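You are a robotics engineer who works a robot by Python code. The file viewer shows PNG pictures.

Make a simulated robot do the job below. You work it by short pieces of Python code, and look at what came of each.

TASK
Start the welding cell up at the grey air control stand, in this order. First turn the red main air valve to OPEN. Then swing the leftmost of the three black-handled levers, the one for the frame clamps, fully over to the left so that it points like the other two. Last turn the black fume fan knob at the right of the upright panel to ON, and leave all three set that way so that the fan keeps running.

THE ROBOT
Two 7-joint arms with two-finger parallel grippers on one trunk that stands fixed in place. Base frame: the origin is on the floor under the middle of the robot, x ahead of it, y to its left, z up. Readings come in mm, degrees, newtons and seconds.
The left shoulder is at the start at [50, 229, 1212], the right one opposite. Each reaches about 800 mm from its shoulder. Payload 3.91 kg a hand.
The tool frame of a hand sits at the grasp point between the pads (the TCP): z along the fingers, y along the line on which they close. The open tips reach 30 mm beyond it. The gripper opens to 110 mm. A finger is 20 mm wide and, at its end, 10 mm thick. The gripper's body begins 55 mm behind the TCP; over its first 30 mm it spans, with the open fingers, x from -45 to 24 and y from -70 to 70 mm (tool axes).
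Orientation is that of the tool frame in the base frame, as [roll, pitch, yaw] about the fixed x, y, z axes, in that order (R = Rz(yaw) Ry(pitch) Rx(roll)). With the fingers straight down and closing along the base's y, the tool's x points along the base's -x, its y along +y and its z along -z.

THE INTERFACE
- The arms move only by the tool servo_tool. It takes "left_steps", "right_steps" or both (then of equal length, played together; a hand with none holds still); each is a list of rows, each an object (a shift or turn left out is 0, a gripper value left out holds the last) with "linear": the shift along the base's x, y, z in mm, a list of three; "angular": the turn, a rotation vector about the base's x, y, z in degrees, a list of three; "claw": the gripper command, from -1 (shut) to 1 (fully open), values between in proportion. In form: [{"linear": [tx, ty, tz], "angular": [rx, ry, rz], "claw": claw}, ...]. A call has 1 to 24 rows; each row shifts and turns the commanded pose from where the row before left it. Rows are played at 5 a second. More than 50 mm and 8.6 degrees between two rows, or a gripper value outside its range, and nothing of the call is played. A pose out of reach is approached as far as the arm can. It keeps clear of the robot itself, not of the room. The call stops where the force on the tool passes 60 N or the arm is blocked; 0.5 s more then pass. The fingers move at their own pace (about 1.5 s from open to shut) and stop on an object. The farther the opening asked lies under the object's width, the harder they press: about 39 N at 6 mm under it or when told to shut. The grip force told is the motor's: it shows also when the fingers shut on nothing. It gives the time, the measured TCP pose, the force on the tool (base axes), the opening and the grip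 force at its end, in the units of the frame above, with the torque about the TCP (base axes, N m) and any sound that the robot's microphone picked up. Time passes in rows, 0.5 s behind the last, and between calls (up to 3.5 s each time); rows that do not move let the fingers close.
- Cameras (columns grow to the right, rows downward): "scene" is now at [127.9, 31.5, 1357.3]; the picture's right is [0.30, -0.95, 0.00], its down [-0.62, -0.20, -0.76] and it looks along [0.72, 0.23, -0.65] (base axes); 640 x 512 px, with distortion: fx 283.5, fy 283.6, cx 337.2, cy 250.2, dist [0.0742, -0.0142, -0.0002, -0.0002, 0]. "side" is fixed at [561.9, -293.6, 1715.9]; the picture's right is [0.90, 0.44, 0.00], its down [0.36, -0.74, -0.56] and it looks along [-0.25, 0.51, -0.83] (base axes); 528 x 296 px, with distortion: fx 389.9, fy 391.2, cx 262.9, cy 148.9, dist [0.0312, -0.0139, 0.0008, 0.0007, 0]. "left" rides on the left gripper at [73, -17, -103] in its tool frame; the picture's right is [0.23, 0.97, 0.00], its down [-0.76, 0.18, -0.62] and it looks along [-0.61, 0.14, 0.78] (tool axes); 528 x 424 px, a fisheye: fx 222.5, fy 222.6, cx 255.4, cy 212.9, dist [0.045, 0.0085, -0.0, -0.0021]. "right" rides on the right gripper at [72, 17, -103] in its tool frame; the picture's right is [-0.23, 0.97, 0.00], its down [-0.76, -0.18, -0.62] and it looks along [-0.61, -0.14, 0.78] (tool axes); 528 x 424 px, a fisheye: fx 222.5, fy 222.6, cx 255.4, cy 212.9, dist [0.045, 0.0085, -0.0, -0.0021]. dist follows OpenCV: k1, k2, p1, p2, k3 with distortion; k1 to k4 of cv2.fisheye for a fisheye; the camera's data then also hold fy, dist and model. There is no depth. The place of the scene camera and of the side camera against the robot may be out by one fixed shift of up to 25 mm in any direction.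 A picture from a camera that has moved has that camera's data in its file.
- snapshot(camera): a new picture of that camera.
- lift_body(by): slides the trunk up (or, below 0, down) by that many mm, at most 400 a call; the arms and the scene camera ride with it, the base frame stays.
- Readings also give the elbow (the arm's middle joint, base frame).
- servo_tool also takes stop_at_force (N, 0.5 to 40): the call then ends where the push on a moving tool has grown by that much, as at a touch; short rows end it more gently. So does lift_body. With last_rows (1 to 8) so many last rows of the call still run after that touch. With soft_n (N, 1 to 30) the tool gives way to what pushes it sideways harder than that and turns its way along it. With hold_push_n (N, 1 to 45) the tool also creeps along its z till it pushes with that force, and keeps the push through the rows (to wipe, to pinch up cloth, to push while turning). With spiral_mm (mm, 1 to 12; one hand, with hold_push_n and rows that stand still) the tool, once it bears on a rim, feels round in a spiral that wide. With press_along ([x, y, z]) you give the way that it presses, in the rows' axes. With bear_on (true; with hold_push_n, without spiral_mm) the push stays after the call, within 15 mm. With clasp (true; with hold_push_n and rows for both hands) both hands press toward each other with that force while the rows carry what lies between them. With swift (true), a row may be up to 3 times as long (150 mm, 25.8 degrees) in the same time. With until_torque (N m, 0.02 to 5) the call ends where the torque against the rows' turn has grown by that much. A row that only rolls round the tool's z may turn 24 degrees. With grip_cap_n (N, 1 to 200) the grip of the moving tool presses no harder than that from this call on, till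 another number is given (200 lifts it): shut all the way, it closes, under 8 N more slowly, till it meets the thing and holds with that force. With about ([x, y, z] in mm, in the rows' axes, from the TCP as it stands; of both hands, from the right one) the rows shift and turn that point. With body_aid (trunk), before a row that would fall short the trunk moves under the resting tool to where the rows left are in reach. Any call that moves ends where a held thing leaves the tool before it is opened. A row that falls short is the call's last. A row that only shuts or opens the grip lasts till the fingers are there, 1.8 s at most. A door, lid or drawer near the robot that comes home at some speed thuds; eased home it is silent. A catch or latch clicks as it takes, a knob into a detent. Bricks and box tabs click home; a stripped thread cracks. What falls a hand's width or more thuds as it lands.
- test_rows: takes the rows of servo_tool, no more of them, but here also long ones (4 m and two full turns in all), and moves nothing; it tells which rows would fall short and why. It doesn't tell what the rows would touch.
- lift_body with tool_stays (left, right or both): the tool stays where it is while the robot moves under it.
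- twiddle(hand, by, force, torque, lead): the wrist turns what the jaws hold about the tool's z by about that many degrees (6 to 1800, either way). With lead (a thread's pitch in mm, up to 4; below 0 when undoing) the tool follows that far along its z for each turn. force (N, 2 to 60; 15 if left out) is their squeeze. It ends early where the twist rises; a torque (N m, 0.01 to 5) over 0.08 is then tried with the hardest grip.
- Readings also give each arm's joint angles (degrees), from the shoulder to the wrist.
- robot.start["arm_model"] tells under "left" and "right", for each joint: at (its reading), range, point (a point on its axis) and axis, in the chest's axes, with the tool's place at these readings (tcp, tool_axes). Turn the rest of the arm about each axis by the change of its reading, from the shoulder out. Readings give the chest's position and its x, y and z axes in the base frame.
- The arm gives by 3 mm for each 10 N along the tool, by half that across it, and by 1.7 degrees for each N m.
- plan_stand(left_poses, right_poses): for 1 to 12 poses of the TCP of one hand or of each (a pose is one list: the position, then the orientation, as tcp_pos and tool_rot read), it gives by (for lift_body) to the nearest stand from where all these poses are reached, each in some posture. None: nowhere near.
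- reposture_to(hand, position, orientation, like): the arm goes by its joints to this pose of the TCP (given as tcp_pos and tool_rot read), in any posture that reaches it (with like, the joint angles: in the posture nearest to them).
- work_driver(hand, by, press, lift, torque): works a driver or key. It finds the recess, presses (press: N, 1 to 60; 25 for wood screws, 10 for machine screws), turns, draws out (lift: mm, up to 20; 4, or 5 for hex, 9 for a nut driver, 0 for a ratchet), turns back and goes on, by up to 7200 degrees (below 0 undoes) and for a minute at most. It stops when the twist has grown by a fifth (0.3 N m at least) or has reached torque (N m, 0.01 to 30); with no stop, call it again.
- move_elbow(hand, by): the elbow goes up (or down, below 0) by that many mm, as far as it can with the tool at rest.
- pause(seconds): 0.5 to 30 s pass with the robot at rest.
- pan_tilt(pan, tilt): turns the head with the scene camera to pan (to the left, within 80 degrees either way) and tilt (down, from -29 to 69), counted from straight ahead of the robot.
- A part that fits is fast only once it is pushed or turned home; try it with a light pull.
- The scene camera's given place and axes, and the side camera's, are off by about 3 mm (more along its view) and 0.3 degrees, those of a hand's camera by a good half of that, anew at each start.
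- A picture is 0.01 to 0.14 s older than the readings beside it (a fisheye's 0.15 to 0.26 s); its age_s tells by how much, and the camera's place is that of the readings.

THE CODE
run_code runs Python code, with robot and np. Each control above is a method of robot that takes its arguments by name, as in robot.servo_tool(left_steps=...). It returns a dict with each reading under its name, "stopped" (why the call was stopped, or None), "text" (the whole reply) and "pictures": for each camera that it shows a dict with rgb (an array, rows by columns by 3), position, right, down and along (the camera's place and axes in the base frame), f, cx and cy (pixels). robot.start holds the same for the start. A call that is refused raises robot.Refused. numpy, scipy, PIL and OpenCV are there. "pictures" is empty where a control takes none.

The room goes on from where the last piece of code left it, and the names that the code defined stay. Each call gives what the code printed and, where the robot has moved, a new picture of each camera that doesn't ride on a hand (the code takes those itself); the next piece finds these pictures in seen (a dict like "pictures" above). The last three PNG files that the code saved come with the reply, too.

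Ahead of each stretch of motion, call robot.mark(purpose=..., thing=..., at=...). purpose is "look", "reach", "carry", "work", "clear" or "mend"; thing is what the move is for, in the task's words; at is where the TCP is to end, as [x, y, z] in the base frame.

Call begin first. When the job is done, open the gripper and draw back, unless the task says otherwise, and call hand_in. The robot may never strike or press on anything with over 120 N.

Request:
begin()

```text
The code runs in /workdir/runs/start0.
clock: 0.0
left_tcp_pos: [442.4, 309.3, 1212.4]
left_tool_rot: [179.9, 0.0, -179.9]
left_wrist_force: [0.4, 0.3, -0.4]
left_torque: [0.0, 0.02, -0.01]
left_gripper_width: 109.8
left_gripper_force: 0.1
left_joint angles: [-34.9, 130.2, 48.2, 94.3, 122.3, -92.6, 32.6]
left_elbow: [180.9, 455.0, 1377.4]
right_tcp_pos: [471.8, -85.5, 1236.9]
right_tool_rot: [179.9, 0.1, -180.0]
right_wrist_force: [0.4, -0.1, 0.7]
right_torque: [-0.02, -0.01, -0.03]
right_gripper_width: 110.3
right_gripper_force: 0.1
right_joint angles: [119.5, 22.0, -94.0, 79.3, -64.2, 101.9, -120.9]
right_elbow: [305.6, -326.5, 1357.9]
trunk travel left (down, up): [-432.0, 71.0]
chest position: [0.3, -0.7, 1212.8]
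chest axes: [[1.0, 0.0, 0.0], [0.0, 1.0, 0.0], [0.0, 0.0, 1.0]]
head pan, tilt: [17.7, 40.8]
at 0 s; pictures: scene, side
```

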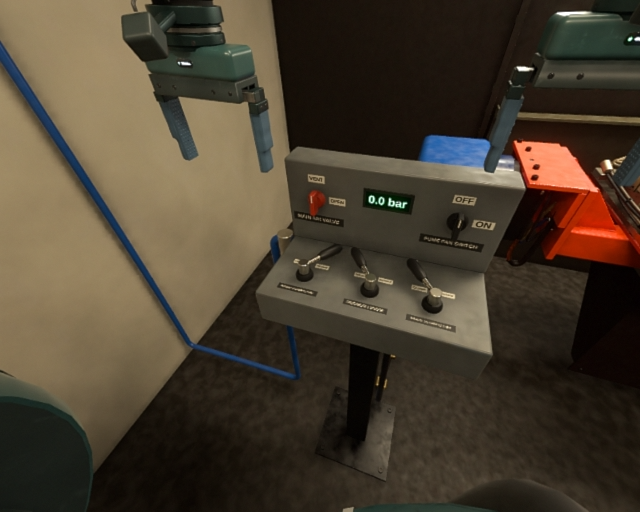

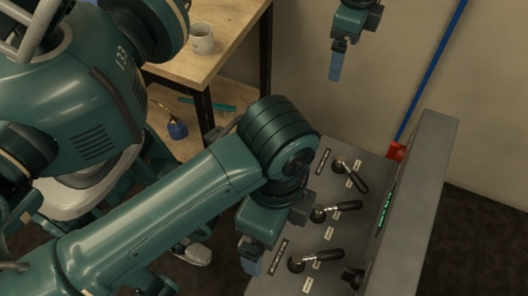

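```python
from PIL import Image
import cv2
print(robot.start.keys())
P={}
for c in ['scene','side','left','right']:
    r=robot.snapshot(camera=c)
    P[c]=r['pictures'][c]
    print(c,{k:v for k,v in P[c].items() if k!='rgb'})
def crop(p,box,s,name):
    im=Image.fromarray(p['rgb']).crop(box)
    im=im.resize((int(im.width*s),int(im.height*s)),Image.BICUBIC); im.save(name)
crop(P['scene'],(250,130,530,390),4,'a.png')
crop(P['left'],(0,0,528,424),2,'b.png')
crop(P['right'],(0,0,528,424),2,'c.png')
print(robot.start['arm_model'])
```

```text
dict_keys(['stopped', 'text', 'clock', 'left_tcp_pos', 'left_tool_rot', 'left_wrist_force', 'left_torque', 'left_gripper_width', 'left_gripper_force', 'left_joint angles', 'left_elbow', 'right_tcp_pos', 'right_tool_rot', 'right_wrist_force', 'right_torque', 'right_gripper_width', 'right_gripper_force', 'right_joint angles', 'right_elbow', 'trunk travel left (down, up)', 'chest position', 'chest axes', 'head pan, tilt', 'pictures', 'arm_model'])
scene {'position': array([ 127.9,   31.5, 1357.3]), 'right': array([ 0.3047, -0.9525,  0.    ]), 'down': array([-0.6218, -0.1989, -0.7575]), 'along': array([ 0.7215,  0.2308, -0.6529]), 'f': 283.5, 'cx': 337.2, 'cy': 250.2, 'fy': 283.6, 'dist': array([ 0.0742, -0.0142, -0.0002, -0.0002,  0.    ]), 'model': 'radial', 'age_s': 0.025}
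side {'position': array([ 561.9, -293.6, 1715.9]), 'right': array([0.8996, 0.4367, 0.    ]), 'down': array([ 0.3603, -0.7422, -0.565 ]), 'along': array([-0.2467,  0.5083, -0.8251]), 'f': 389.9, 'cx': 262.9, 'cy': 148.9, 'fy': 391.2, 'dist': array([ 0.0312, -0.0139,  0.0008,  0.0007,  0.    ]), 'model': 'radial', 'age_s': 0.031}
left {'position': array([ 370.3,  293. , 1317.9]), 'right': array([-0.2288,  0.9735, -0.0012]), 'down': array([0.7611, 0.1797, 0.6233]), 'along': array([ 0.6069,  0.1417, -0.782 ]), 'f': 222.5, 'cx': 255.4, 'cy': 212.9, 'fy': 222.6, 'dist': array([ 0.045 ,  0.0085, -0.    , -0.0021]), 'model': 'fisheye', 'age_s': 0.183}
right {'position': array([ 399. ,  -69.8, 1339.3]), 'right': array([ 0.2273,  0.9739, -0.    ]), 'down': array([ 0.7605, -0.1774,  0.6246]), 'along': array([ 0.6082, -0.1419, -0.781 ]), 'f': 222.5, 'cx': 255.4, 'cy': 212.9, 'fy': 222.6, 'dist': array([ 0.045 ,  0.0085, -0.    , -0.0021]), 'model': 'fisheye', 'age_s': 0.211}
{'left': {'at': [-34.95, 130.22, 48.24, 94.3, 122.31, -92.58, 32.63], 'range': [[-66.0, 170.0], [-23.0, 147.0], [-147.0, 147.0], [2.0, 144.0], [-164.0, 164.0], [-115.0, 115.0], [-172.0, 172.0]], 'point': [[50.0, 164.6, 0.0], [50.0, 229.0, 0.0], [84.4, 300.0, 49.2], [182.1, 456.1, 165.8], [271.6, 419.0, 180.8], [443.4, 309.3, 190.1], [443.4, 309.3, 135.1]], 'axis': [[0.0, -1.0, 0.0], [0.8197, 0.0, -0.5728], [-0.3699, -0.7636, -0.5293], [0.3202, 0.43, -0.8441], [-0.8419, 0.5376, -0.0455], [-0.5382, -0.8428, -0.0003], [-0.0006, 0.0, 1.0]], 'slides': [False, False, False, False, False, False, False], 'tcp': [443.5, 309.3, 0.1], 'tool_axes': [[-1.0, -0.0011, -0.0006], [-0.0011, 1.0, 0.0], [0.0006, 0.0, -1.0]]}, 'right': {'at': [119.52, 22.02, -94.0, 79.33, -64.25, 101.89, -120.92], 'range': [[-66.0, 170.0], [-23.0, 147.0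], [-147.0, 147.0], [2.0, 144.0], [-164.0, 164.0], [-115.0, 115.0], [-172.0, 172.0]], 'point': [[50.0, -164.6, 0.0], [50.0, -229.0, 0.0], [125.0, -263.9, 42.5], [307.3, -326.7, 144.1], [370.1, -257.0, 172.3], [472.7, -85.7, 214.4], [472.7, -85.7, 159.4]], 'axis': [[0.0, -1.0, 0.0], [0.4927, 0.0, -0.8702], [0.8067, -0.375, 0.4567], [-0.4687, 0.0647, 0.881], [0.503, 0.8394, 0.2059], [-0.8577, 0.5141, -0.0008], [0.0007, -0.0004, -1.0]], 'slides': [False, False, False, False, False, False, False], 'tcp': [472.8, -85.8, 24.4], 'tool_axes': [[-1.0, 0.0003, -0.0007], [0.0003, 1.0, -0.0004], [0.0007, -0.0004, -1.0]]}}
at 0 s; pictures: a.png, b.png, c.png
```

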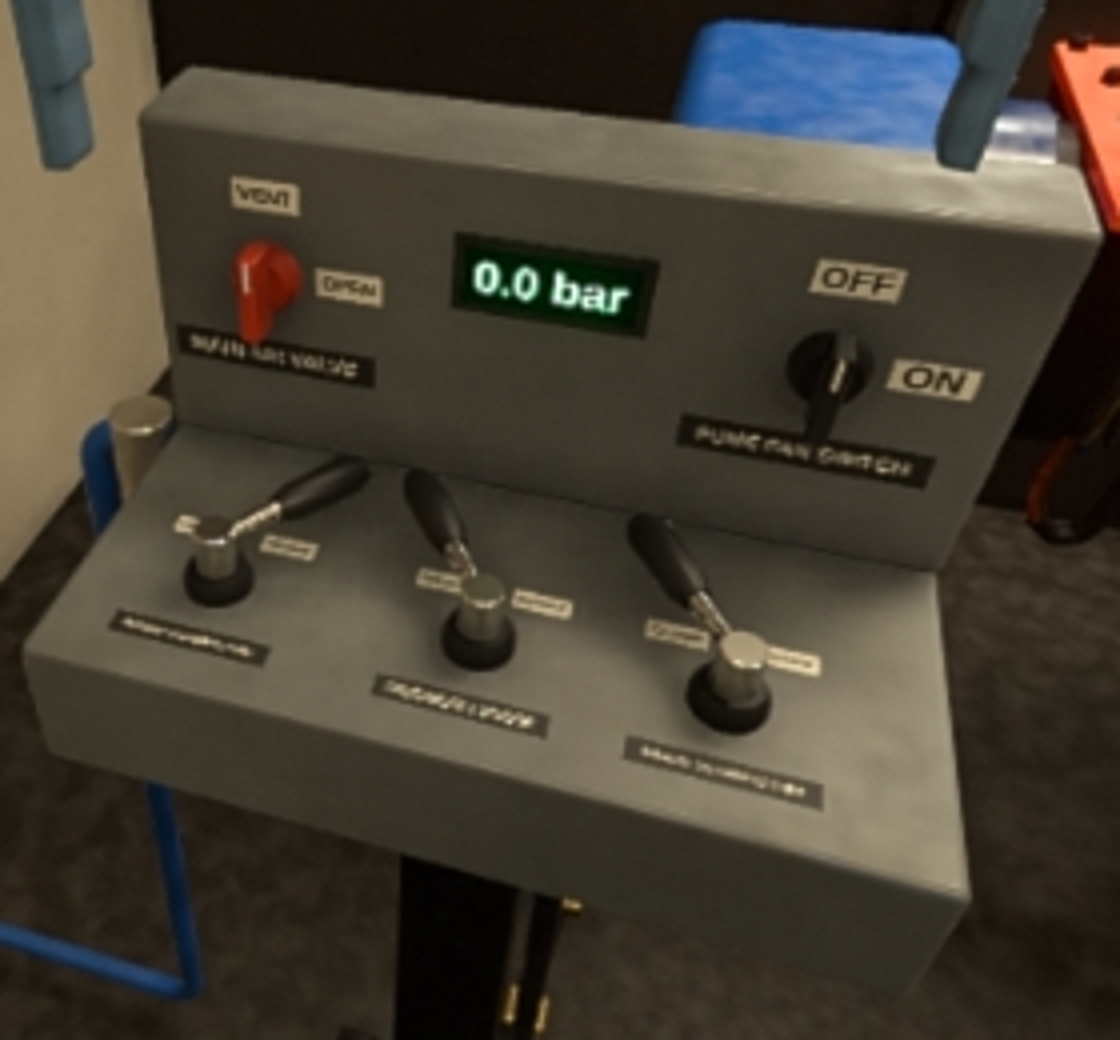

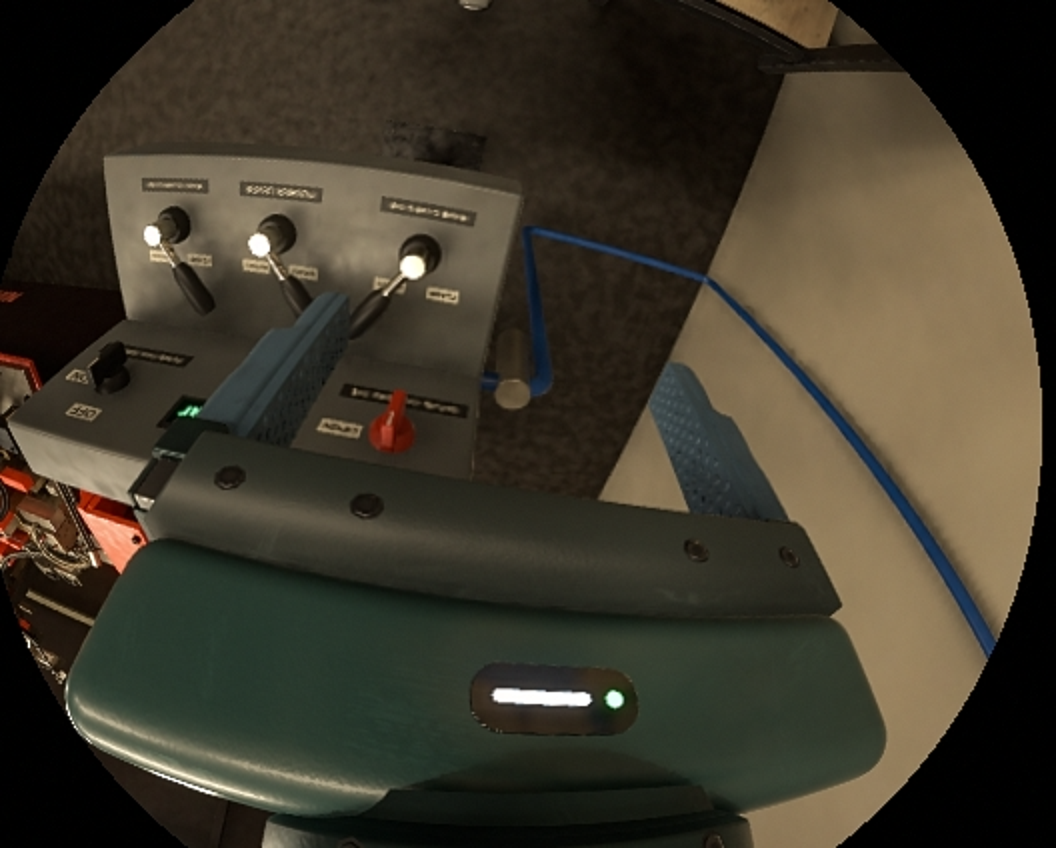

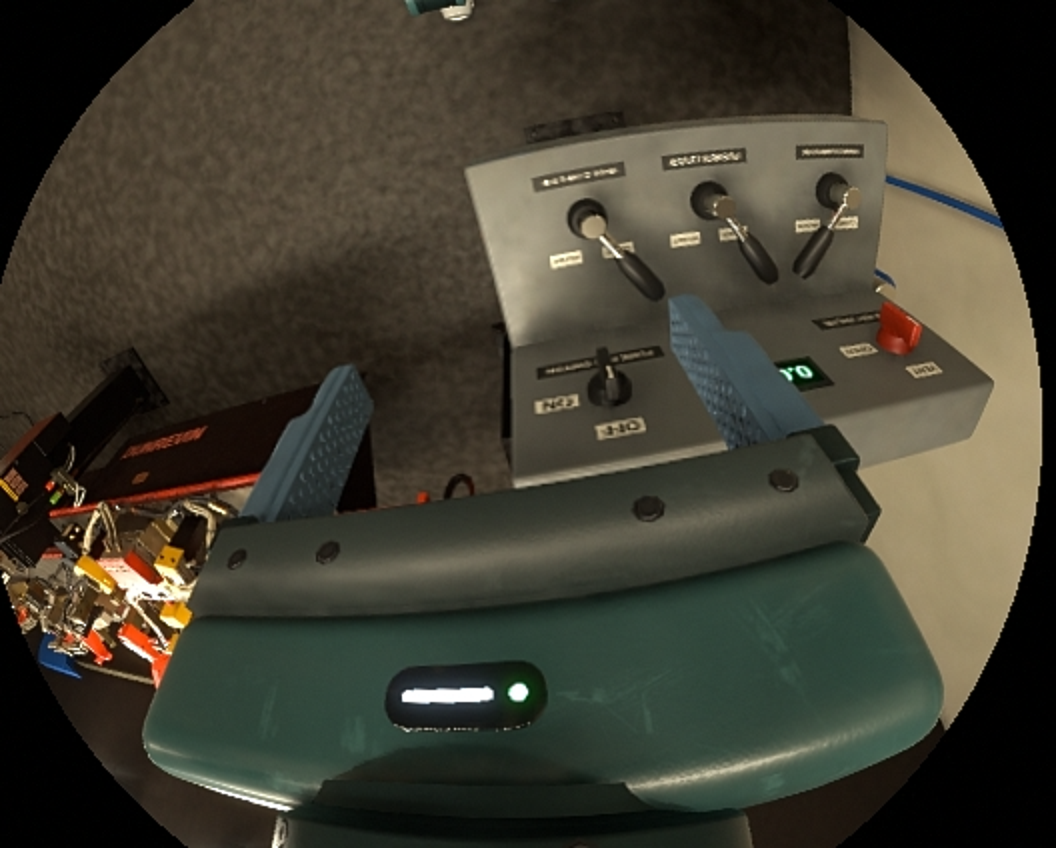

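```python
crop(P['left'],(0,65,280,255),5,'a.png')
crop(P['right'],(225,50,505,250),5,'b.png')
crop(P['side'],(255,95,475,296),6,'c.png')
```

```text
at 0 s; pictures: a.png, b.png, c.png
```

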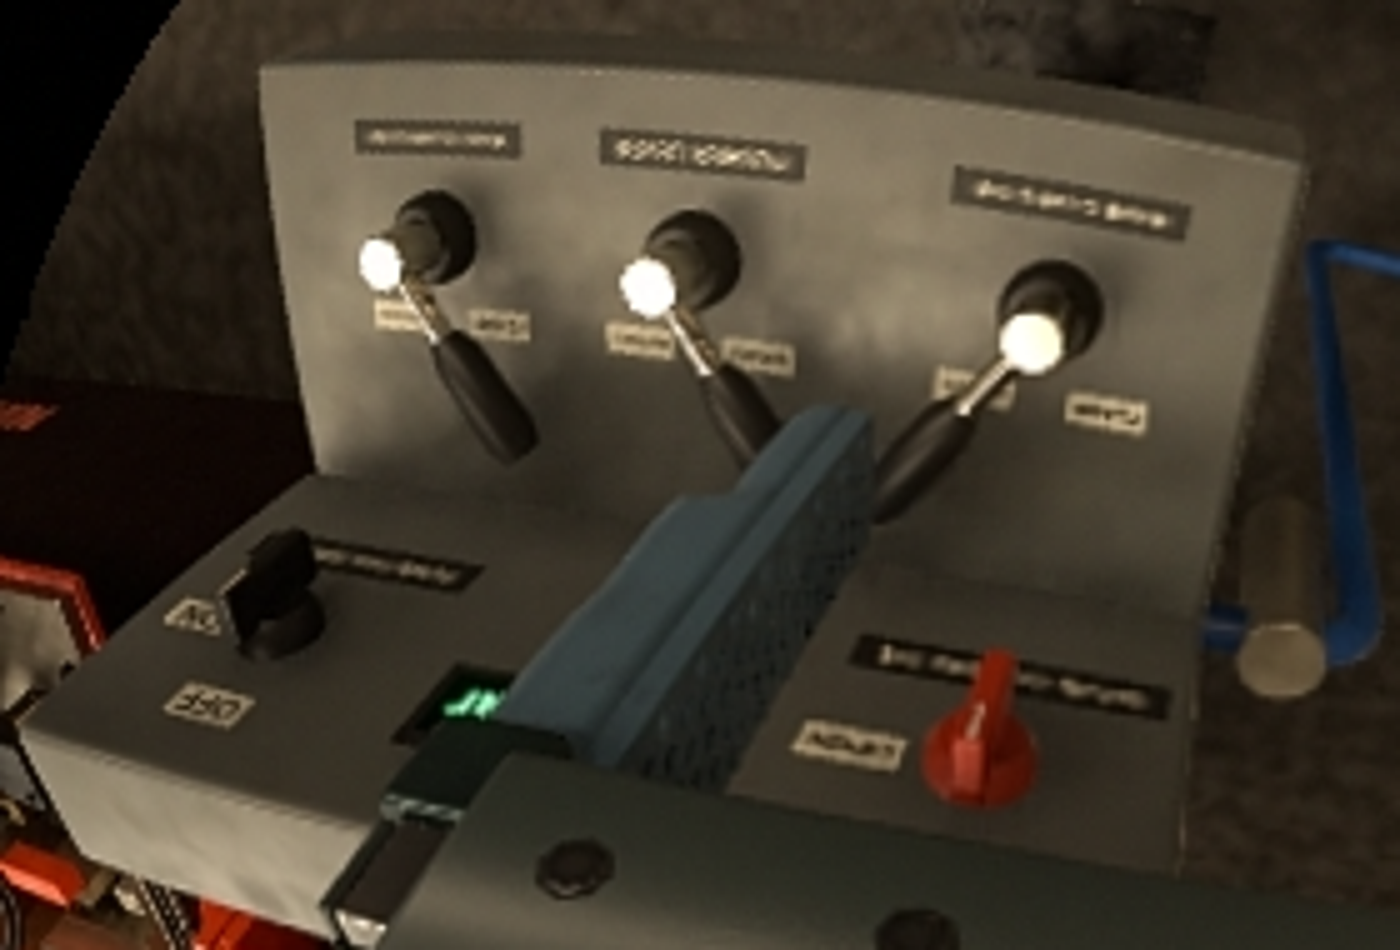

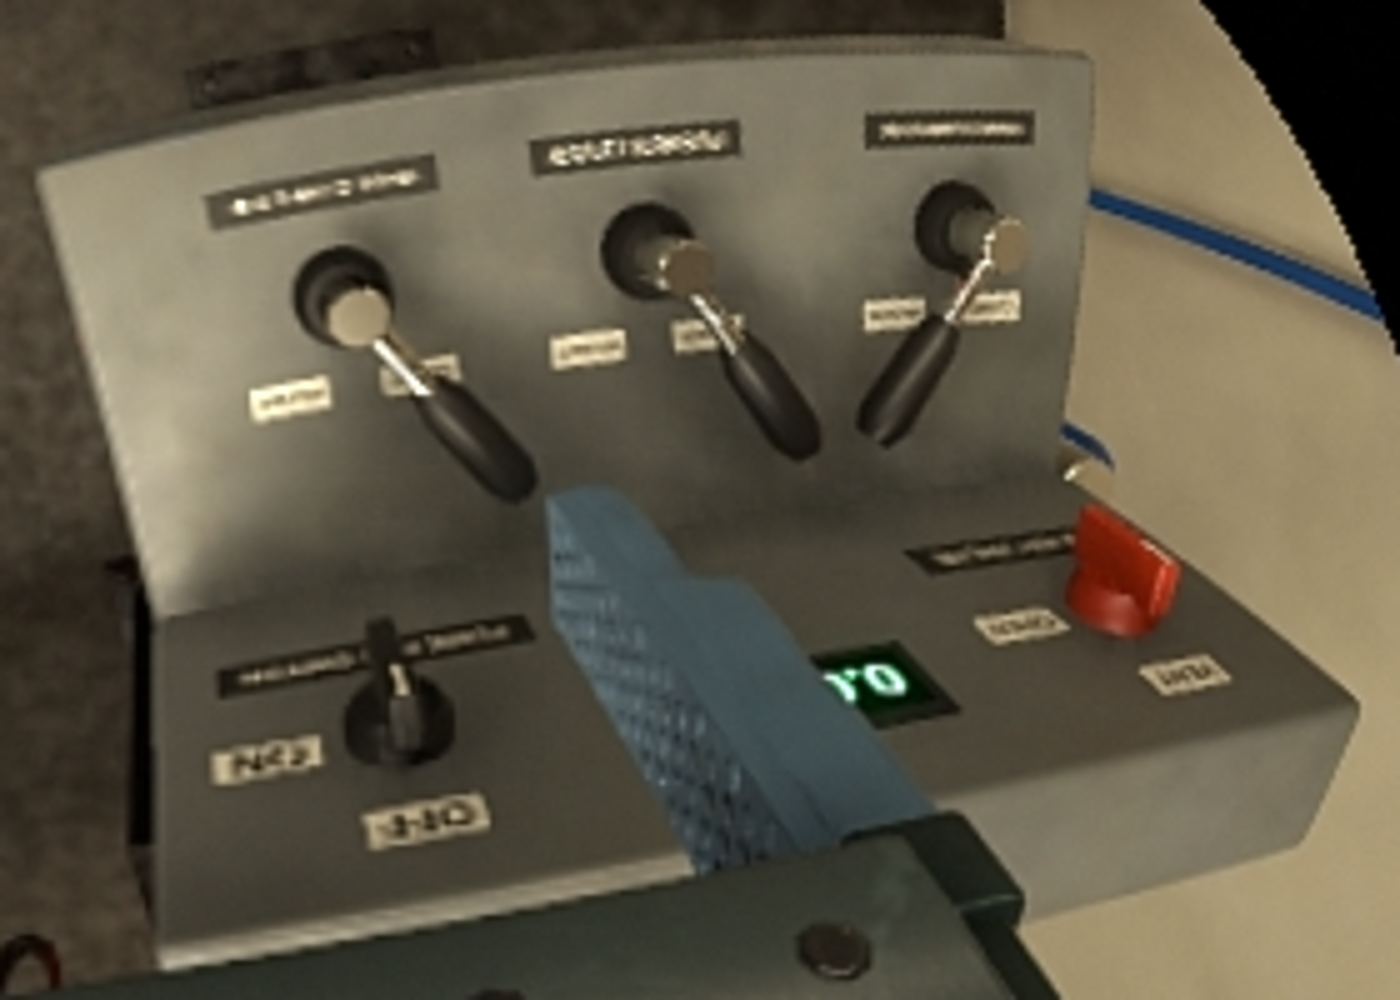

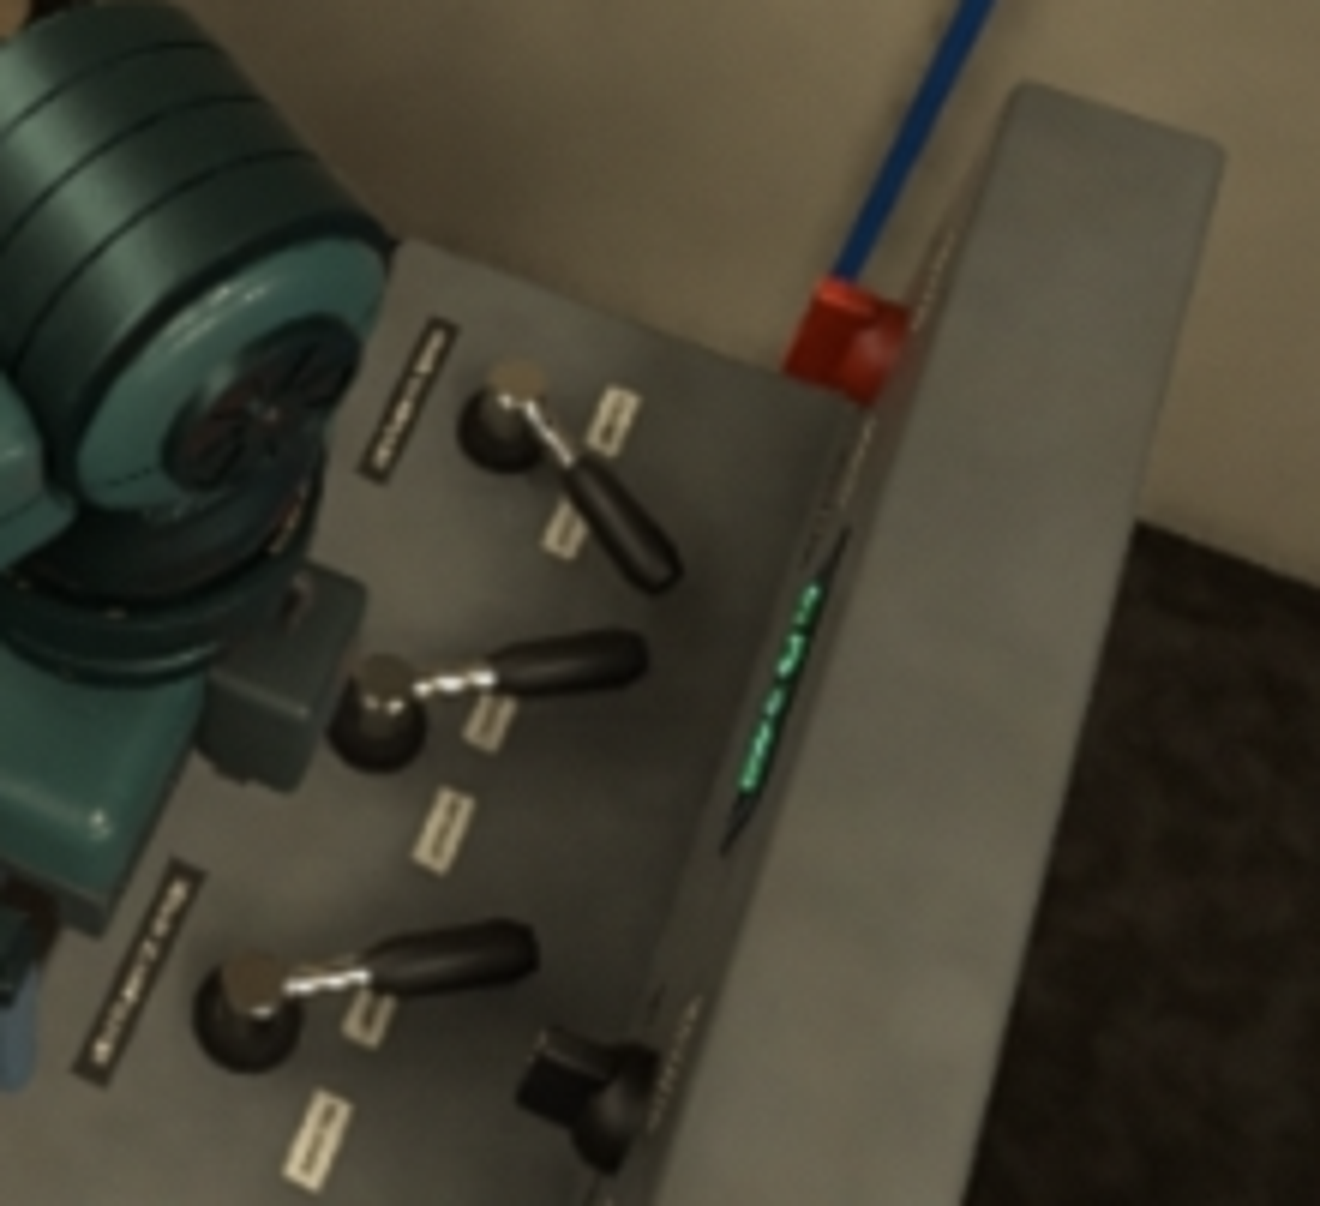

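```python
from scipy.optimize import least_squares
from scipy.spatial.transform import Rotation as Rot
def Kof(p): return np.array([[p['f'],0,p['cx']],[0,p['fy'],p['cy']],[0,0,1.]])
def Rof(p): return np.array([p['right'],p['down'],p['along']])
def proj(p,X,dp=np.zeros(3),dr=np.zeros(3)):
    X=np.atleast_2d(X).astype(float)
    R=Rof(p)@Rot.from_rotvec(dr,degrees=True).as_matrix().T
    c=(X-p['position']-dp)@R.T
    if p['model']=='fisheye':
        r=np.hypot(c[:,0],c[:,1]); th=np.arctan2(r,c[:,2]); k=p['dist']
        td=th*(1+k[0]*th**2+k[1]*th**4+k[2]*th**6+k[3]*th**8)
        return np.c_[p['f']*td*c[:,0]/r+p['cx'],p['fy']*td*c[:,1]/r+p['cy']]
    return cv2.projectPoints(c,np.zeros(3),np.zeros(3),Kof(p),np.array(p['dist']))[0][:,0]
cr={'scene':(250,130,4),'left':(0,65,5),'right':(225,50,5),'side':(255,95,6)}
def uv(c,xy): x0,y0,s=cr[c]; return np.array([xy[0]/s+x0-.5,xy[1]/s+y0-.5])
obs={
'hub1':dict(scene=(214,528),left=(1031,342),right=(1006,242),side=(518,381)),
'hub2':dict(scene=(482,591),left=(648,286),right=(688,268),side=(384,677)),
'hub3':dict(scene=(742,649),left=(381,264),right=(358,315),side=(252,977)),
'tip1':dict(scene=(366,466),right=(875,438),side=(668,583)),
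'tip2':dict(scene=(416,472),right=(806,452),side=(647,655)),
'tip3':dict(scene=(641,520),left=(524,453),right=(523,492),side=(537,944)),
'open':dict(scene=(349,287),left=(849,746),right=(1022,626)),
'vent':dict(scene=(265,197),right=(1185,674)),
'off':dict(scene=(858,281),left=(209,705),right=(427,821)),
'on':dict(scene=(934,381),right=(268,760)),
'dFL':dict(scene=(24,651),left=(1303,164),right=(1090,57),side=(405,238)),
'dFR':dict(scene=(968,897),left=(262,70),right=(38,178)),
'dBR':dict(scene=(938,571),left=(318,474),right=(155,620)),
'uTL':dict(scene=(141,116),right=(1360,706),side=(1020,83)),
'uTR':dict(scene=(1101,236),left=(20,728)),
'lab1':dict(scene=(190,638),left=(1071,203),right=(950,129),side=(409,399)),
'lab2':dict(scene=(461,706),left=(702,154),right=(636,147)),
'lab3':dict(scene=(724,773),left=(438,139),right=(322,192),side=(139,971)),
'rel1':dict(scene=(290,547),right=(895,313)),
'rel2':dict(scene=(542,604),right=(588,348),side=(444,831),left=(641,340)),
'rel3':dict(right=(290,398),side=(318,1141)),
'cl1':dict(left=(1106,413),side=(613,422)),
'redmark':dict(scene=(245,278),left=(976,722),right=(1154,548)),
'blkmark':dict(scene=(838,374),left=(232,582),right=(400,680),side=(541,1047)),
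}
names=list(obs); cams=['scene','side','left','right']
def res(x):
    X=x[:3*len(names)].reshape(-1,3); C=x[3*len(names):].reshape(4,6); o=[]
    for i,n in enumerate(names):
        for c,xy in obs[n].items():
            j=cams.index(c); o+=list((proj(P[c],X[i],C[j,:3],C[j,3:])[0]-uv(c,xy))/0.5)
    for j,(sp,sr) in enumerate([(15,.3),(15,.3),(1.7,.17),(1.7,.17)]):
        o+=list(C[j,:3]/sp)+list(C[j,3:]/sr)
    return np.array(o)
x0=np.r_[np.tile([550,100,950.],len(names)),np.zeros(24)]
s=least_squares(res,x0)
X={n:s.x[3*i:3*i+3] for i,n in enumerate(names)}; C=dict(zip(cams,s.x[3*len(names):].reshape(4,6)))
np.set_printoptions(precision=2,suppress=True)
for n in names: print(n,X[n],{c:np.round(proj(P[c],X[n],C[c][:3],C[c][3:])[0]-uv(c,xy),1).tolist() for c,xy in obs[n].items()})
print(C)
```

```text
hub1 [500.33 238.07 959.28] {'scene': [0.1, 0.4], 'left': [-0.1, -0.1], 'right': [0.3, 0.4], 'side': [-0.1, -0.0]}
hub2 [500.02  98.48 959.28] {'scene': [0.2, -0.3], 'left': [0.2, -0.2], 'right': [0.0, -0.1], 'side': [0.1, 0.1]}
hub3 [500.35 -21.39 959.26] {'scene': [0.4, -0.2], 'left': [0.2, -0.6], 'right': [0.3, 0.2], 'side': [0.1, 0.1]}
tip1 [578.31 182.41 954.09] {'scene': [-0.5, -0.3], 'right': [-0.6, 0.2], 'side': [-0.3, -0.2]}
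tip2 [581.15 152.6  952.89] {'scene': [0.4, 0.4], 'right': [0.1, 0.1], 'side': [0.2, -0.3]}
tip3 [579.96  32.5  952.36] {'scene': [-0.2, 0.2], 'left': [-0.1, 0.8], 'right': [0.2, -0.2], 'side': [-0.5, 0.2]}
open [ 619.28  203.63 1039.5 ] {'scene': [0.1, -0.2], 'left': [0.1, 0.0], 'right': [-0.1, -0.2]}
vent [ 619.84  249.2  1083.46] {'scene': [-0.0, -0.1], 'right': [-0.1, -0.0]}
off [ 619.74  -36.79 1084.35] {'scene': [-0.0, -0.2], 'left': [0.1, -0.2], 'right': [-0.1, 0.0]}
on [ 620.09  -82.16 1038.23] {'scene': [-0.1, -0.1], 'right': [-0.1, -0.0]}
dFL [430.83 315.08 916.2 ] {'scene': [0.1, 0.0], 'left': [0.0, -0.0], 'right': [0.2, -0.2], 'side': [0.2, 0.1]}
dFR [ 434.6  -120.99  914.53] {'scene': [0.0, -0.1], 'left': [0.1, 0.1], 'right': [-0.1, -0.2]}
dBR [ 624.21 -120.92  918.98] {'scene': [-0.1, 0.5], 'left': [-0.3, -0.0], 'right': [0.4, 0.4]}
uTL [ 621.26  314.47 1117.03] {'scene': [0.1, -0.2], 'right': [-0.2, -0.3], 'side': [0.1, -0.1]}
uTR [ 624.24 -120.28 1116.22] {'scene': [0.0, -0.0], 'left': [0.0, -0.0]}
lab1 [461.38 238.63 918.26] {'scene': [-0.1, 0.1], 'left': [-0.1, 0.3], 'right': [0.1, -0.3], 'side': [0.1, 0.1]}
lab2 [461.81  98.   917.54] {'scene': [-0.3, 0.0], 'left': [-0.1, 0.1], 'right': [-0.1, -0.1]}
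lab3 [461.82 -22.61 918.03] {'scene': [-0.5, -0.2], 'left': [-0.3, -0.2], 'right': [-0.3, -0.1], 'side': [0.2, 0.3]}
rel1 [537.79 212.36 919.82] {'scene': [-0.0, -0.0], 'right': [-0.0, -0.0]}
rel2 [538.28  72.3  918.81] {'scene': [0.1, 0.1], 'right': [-0.0, -0.0], 'side': [0.0, -0.1], 'left': [0.1, 0.0]}
rel3 [538.58 -48.04 918.01] {'right': [-0.0, -0.0], 'side': [0.0, -0.0]}
cl1 [538.25 264.21 918.54] {'left': [0.0, 0.1], 'side': [-0.1, 0.0]}
redmark [ 586.3   248.75 1054.23] {'scene': [0.1, 0.3], 'left': [-0.0, -0.3], 'right': [0.3, 0.5]}
blkmark [ 587.36  -36.79 1054.96] {'scene': [0.2, -0.0], 'left': [0.3, 0.1], 'right': [-0.1, 0.0], 'side': [-0.1, -0.2]}
{'scene': array([-7.66, 10.96, -1.96,  0.12,  0.16, -0.02]), 'side': array([-9.21,  9.16,  0.19,  0.03, -0.13,  0.07]), 'left': array([-0.3 , -0.13, -1.53,  0.  ,  0.03, -0.03]), 'right': array([ 0.52, -0.13,  1.55,  0.06, -0.02,  0.  ])}
at 0 s; pictures: none, as the robot has not moved
```

```python
from PIL import ImageDraw
def Rtool(rpy): return Rot.from_euler('xyz',rpy,degrees=True).as_matrix()
S=robot.start
def overlay(p,c,box,s,lines,name):
    im=Image.fromarray(p['rgb']).crop(box); im=im.resize((int(im.width*s),int(im.height*s)),Image.BICUBIC)
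    d=ImageDraw.Draw(im)
    for pts,col in lines:
        pts=np.array(pts,float)
        if len(pts)>1:
            pts=np.vstack([np.linspace(a,b,8) for a,b in zip(pts[:-1],pts[1:])])
        q=(proj(p,pts,c[:3],c[3:])+.5-np.array(box[:2]))*s
        if len(q)>1: d.line([tuple(a) for a in q],fill=col,width=1)
        else: d.ellipse([q[0,0]-3,q[0,1]-3,q[0,0]+3,q[0,1]+3],outline=col)
    if name: im.save(name)
    return im
def boxl(x0,x1,y0,y1,z0,z1):
    return [[(x0,y0,z0),(x1,y0,z0),(x1,y1,z0),(x0,y1,z0),(x0,y0,z0)],[(x0,y0,z1),(x1,y0,z1),(x1,y1,z1),(x0,y1,z1),(x0,y0,z1)]]+[[(x,y,z0),(x,y,z1)] for x in (x0,x1) for y in (y0,y1)]
def gl(h):
    R=Rtool(S[h+'_tool_rot']); t=np.array(S[h+'_tcp_pos'])
    L=[(np.array(l)@R.T+t,'yellow') for l in boxl(-24,24,-70,70,-85,-55)]
    L+=[(np.array(l)@R.T+t,'cyan') for l in boxl(-30,30,-70,70,-125,-85)]
    L+=[(np.array(l)@R.T+t,'red') for l in boxl(-10,10,55,65,0,30)+boxl(-10,10,-65,-55,0,30)]
    return L
overlay(P['scene'],C['scene'],(100,0,300,190),6,gl('left'),'a.png')
overlay(P['scene'],C['scene'],(460,0,640,190),6,gl('right'),'b.png')
overlay(P['side'],C['side'],(300,0,410,100),10,gl('left'),'c.png')
```

```text
at 0 s; pictures: a.png, b.png, c.png
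```

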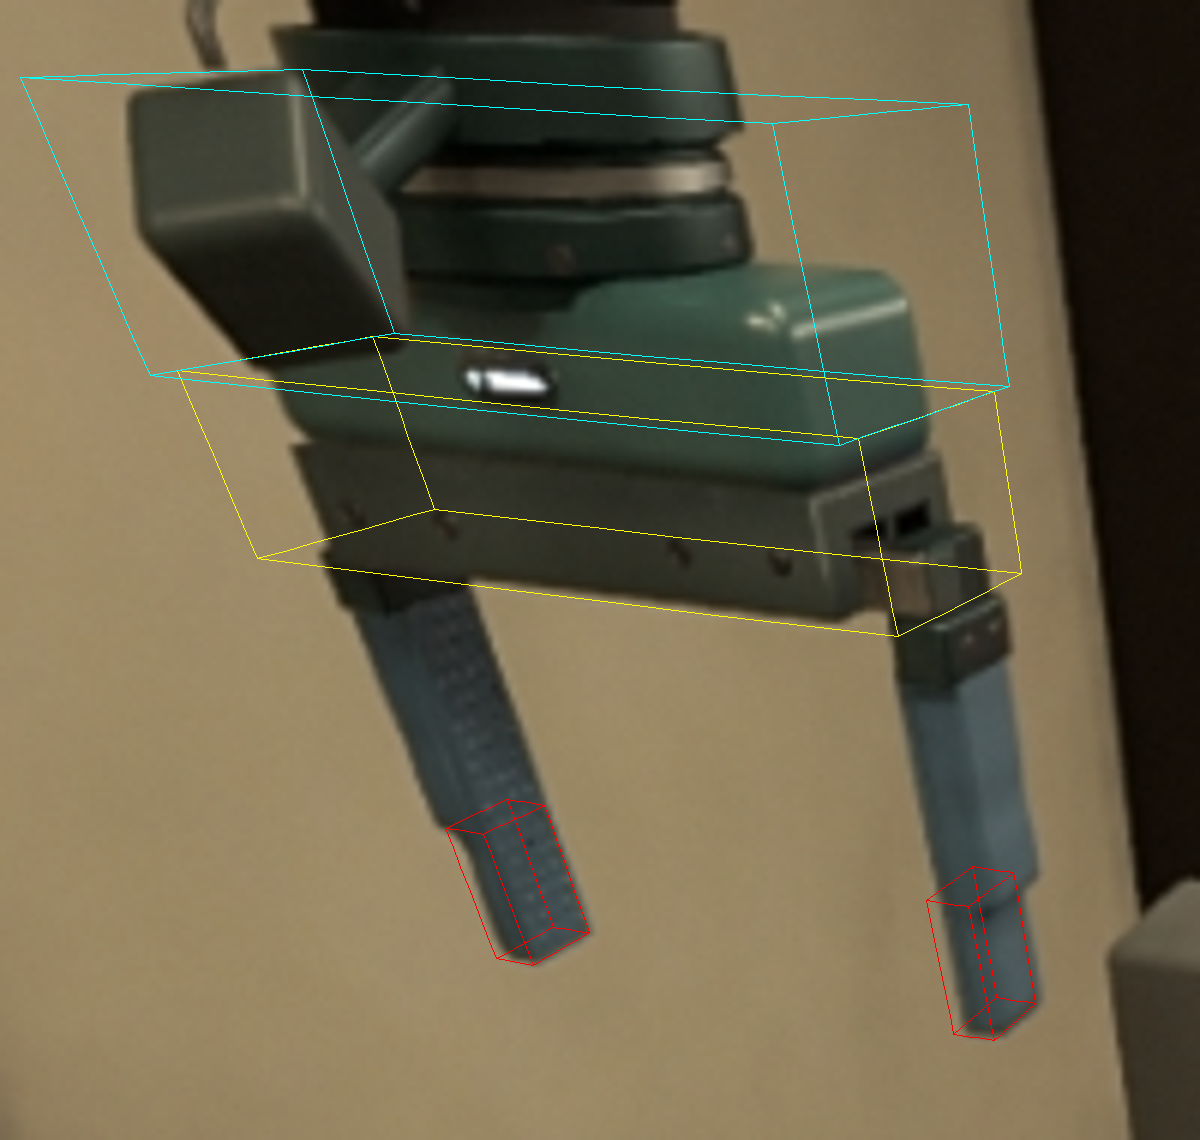

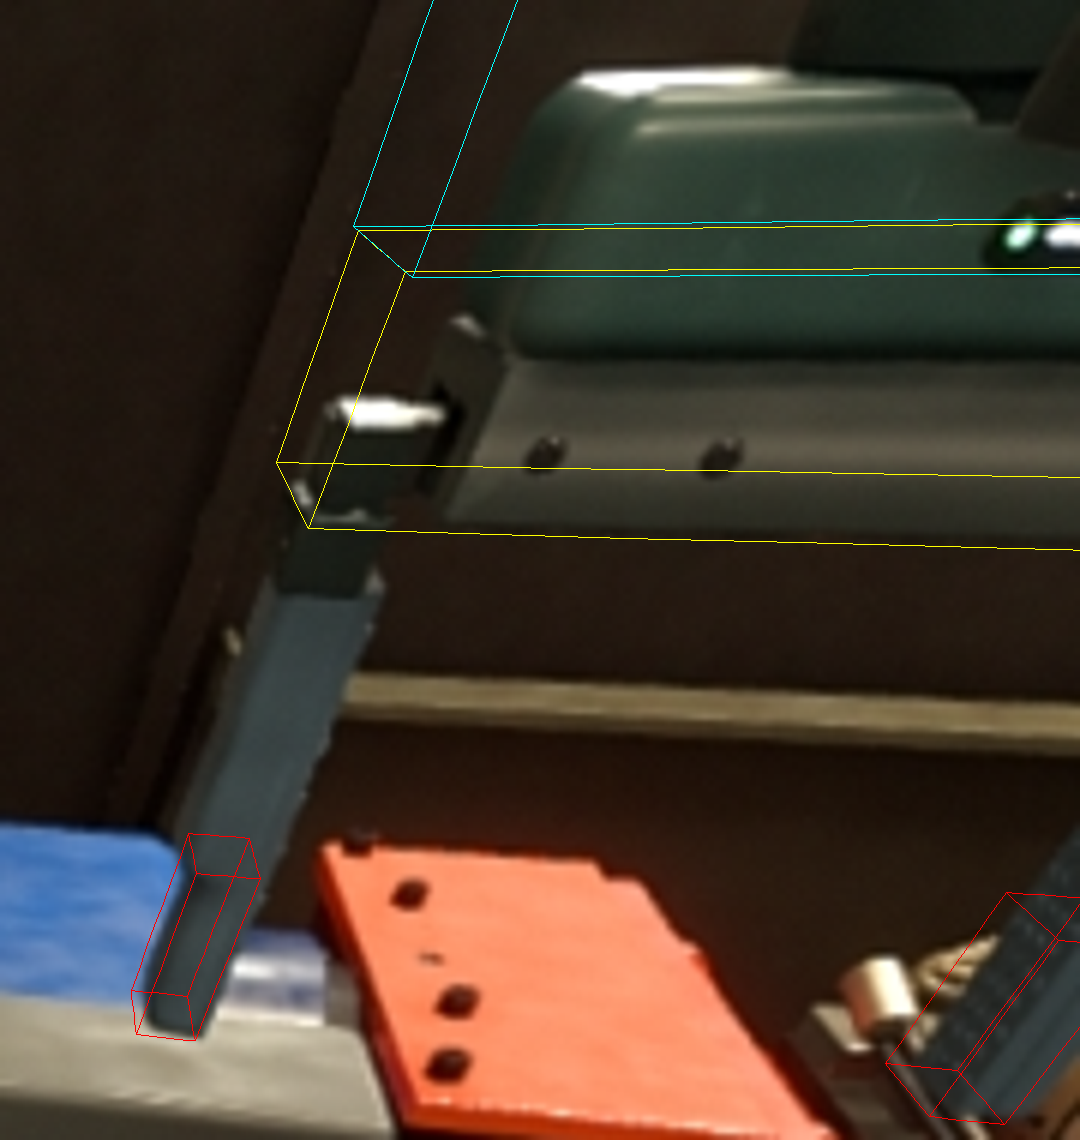

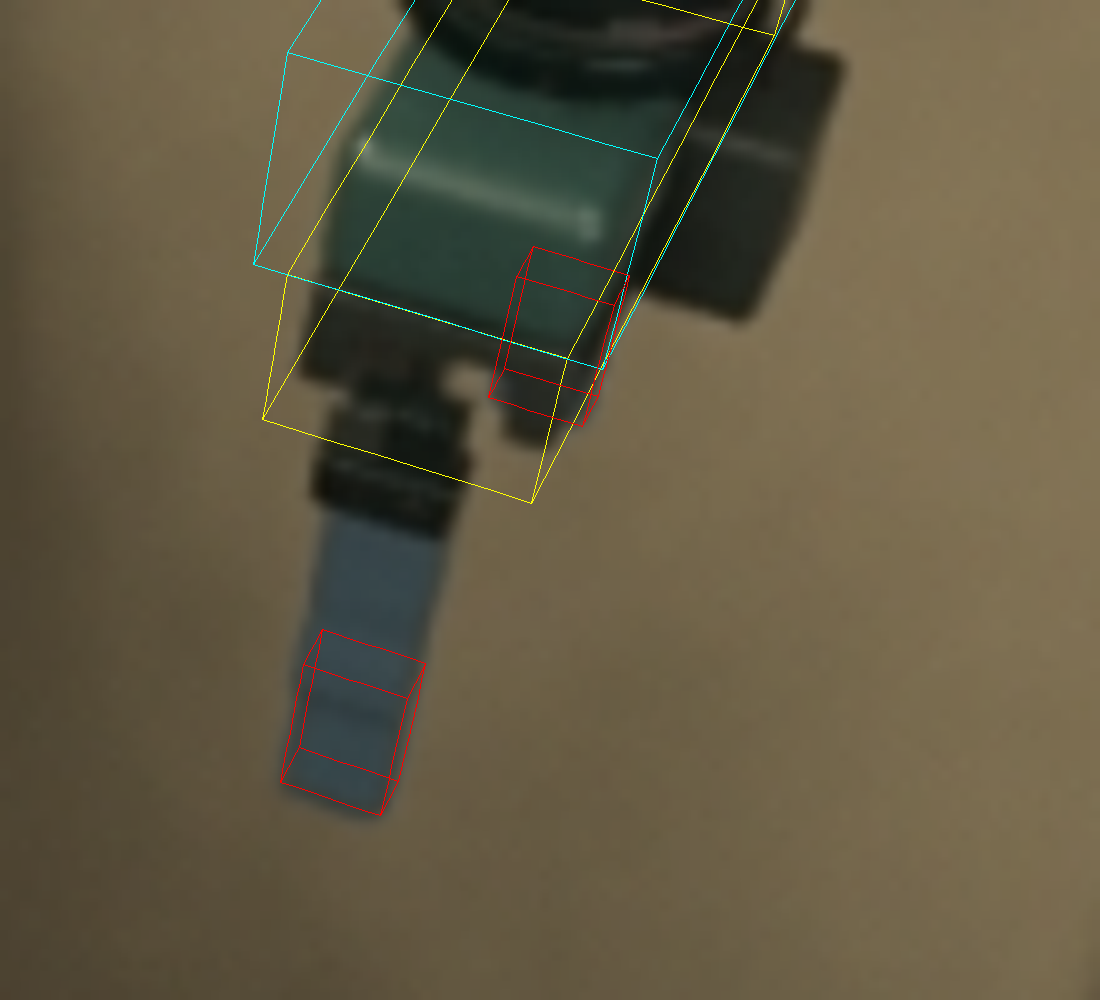

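```python
def knob(y,z,ang=0,xf=586.5,xb=608,r=18,t=5,up=21,dn=21,xp=621):
    R=Rot.from_euler('x',ang,degrees=True).as_matrix(); c=np.array([0,y,z])
    L=[(np.array(l)@R.T+c,'yellow') for l in boxl(xf,xb,-t,t,-dn,up)]
    a=np.linspace(0,2*np.pi,25)
    for x in (xb,xp): L.append((np.c_[np.full(25,x),y+r*np.cos(a),z+r*np.sin(a)],'cyan'))
    return L
def multi(Ps,Cs,ctr,L,name,half=28,s=9):
    ims=[]
    for p,c in zip(Ps,Cs):
        u=proj(p,ctr,c[:3],c[3:])[0].round().astype(int)
        b=(u[0]-half,u[1]-half,u[0]+half,u[1]+half)
        ims.append(np.vstack([np.array(overlay(p,c,b,s,[],None)),np.array(overlay(p,c,b,s,L,None))]))
    Image.fromarray(np.hstack(ims)).save(name)
Pg={c:dict(P[c],rgb=(255*(P[c]['rgb']/255.)**0.65).astype(np.uint8)) for c in cams}
multi([Pg[c] for c in cams],[C[c] for c in cams],[603,249,1039],knob(249,1039),'a.png',22,9)
multi([Pg[c] for c in cams],[C[c] for c in cams],[603,-36.8,1039],knob(-36.8,1039),'b.png',22,9)
r=robot.test_rows(left_steps=[{'linear':[135,-60,-165],'angular':[0,-62,0]},{'linear':[0,-8,-8],'angular':[90,0,0]}])
print(r['text'])
r=robot.test_rows(right_steps=[{'linear':[106,49,-190],'angular':[0,-62,0]},{'linear':[0,-8,-8],'angular':[90,0,0]}])
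print(r['text'])
```

```text
left hand would fall short: row 2 (row 2: joint 1, 2 at its end (1 is at the shoulder); short by 7.0 mm and 48.0 degrees; another posture of the arm reaches the last pose; with body_aid the robot looks for a place from which the rows are in reach)
right hand would fall short: row 2 (row 2: joint 5 at its end (1 is at the shoulder); short by 8.0 mm and 60.0 degrees; another posture of the arm reaches the last pose; with body_aid the robot looks for a place from which the rows are in reach)
at 0 s; pictures: scene, side, a.png, b.png
```

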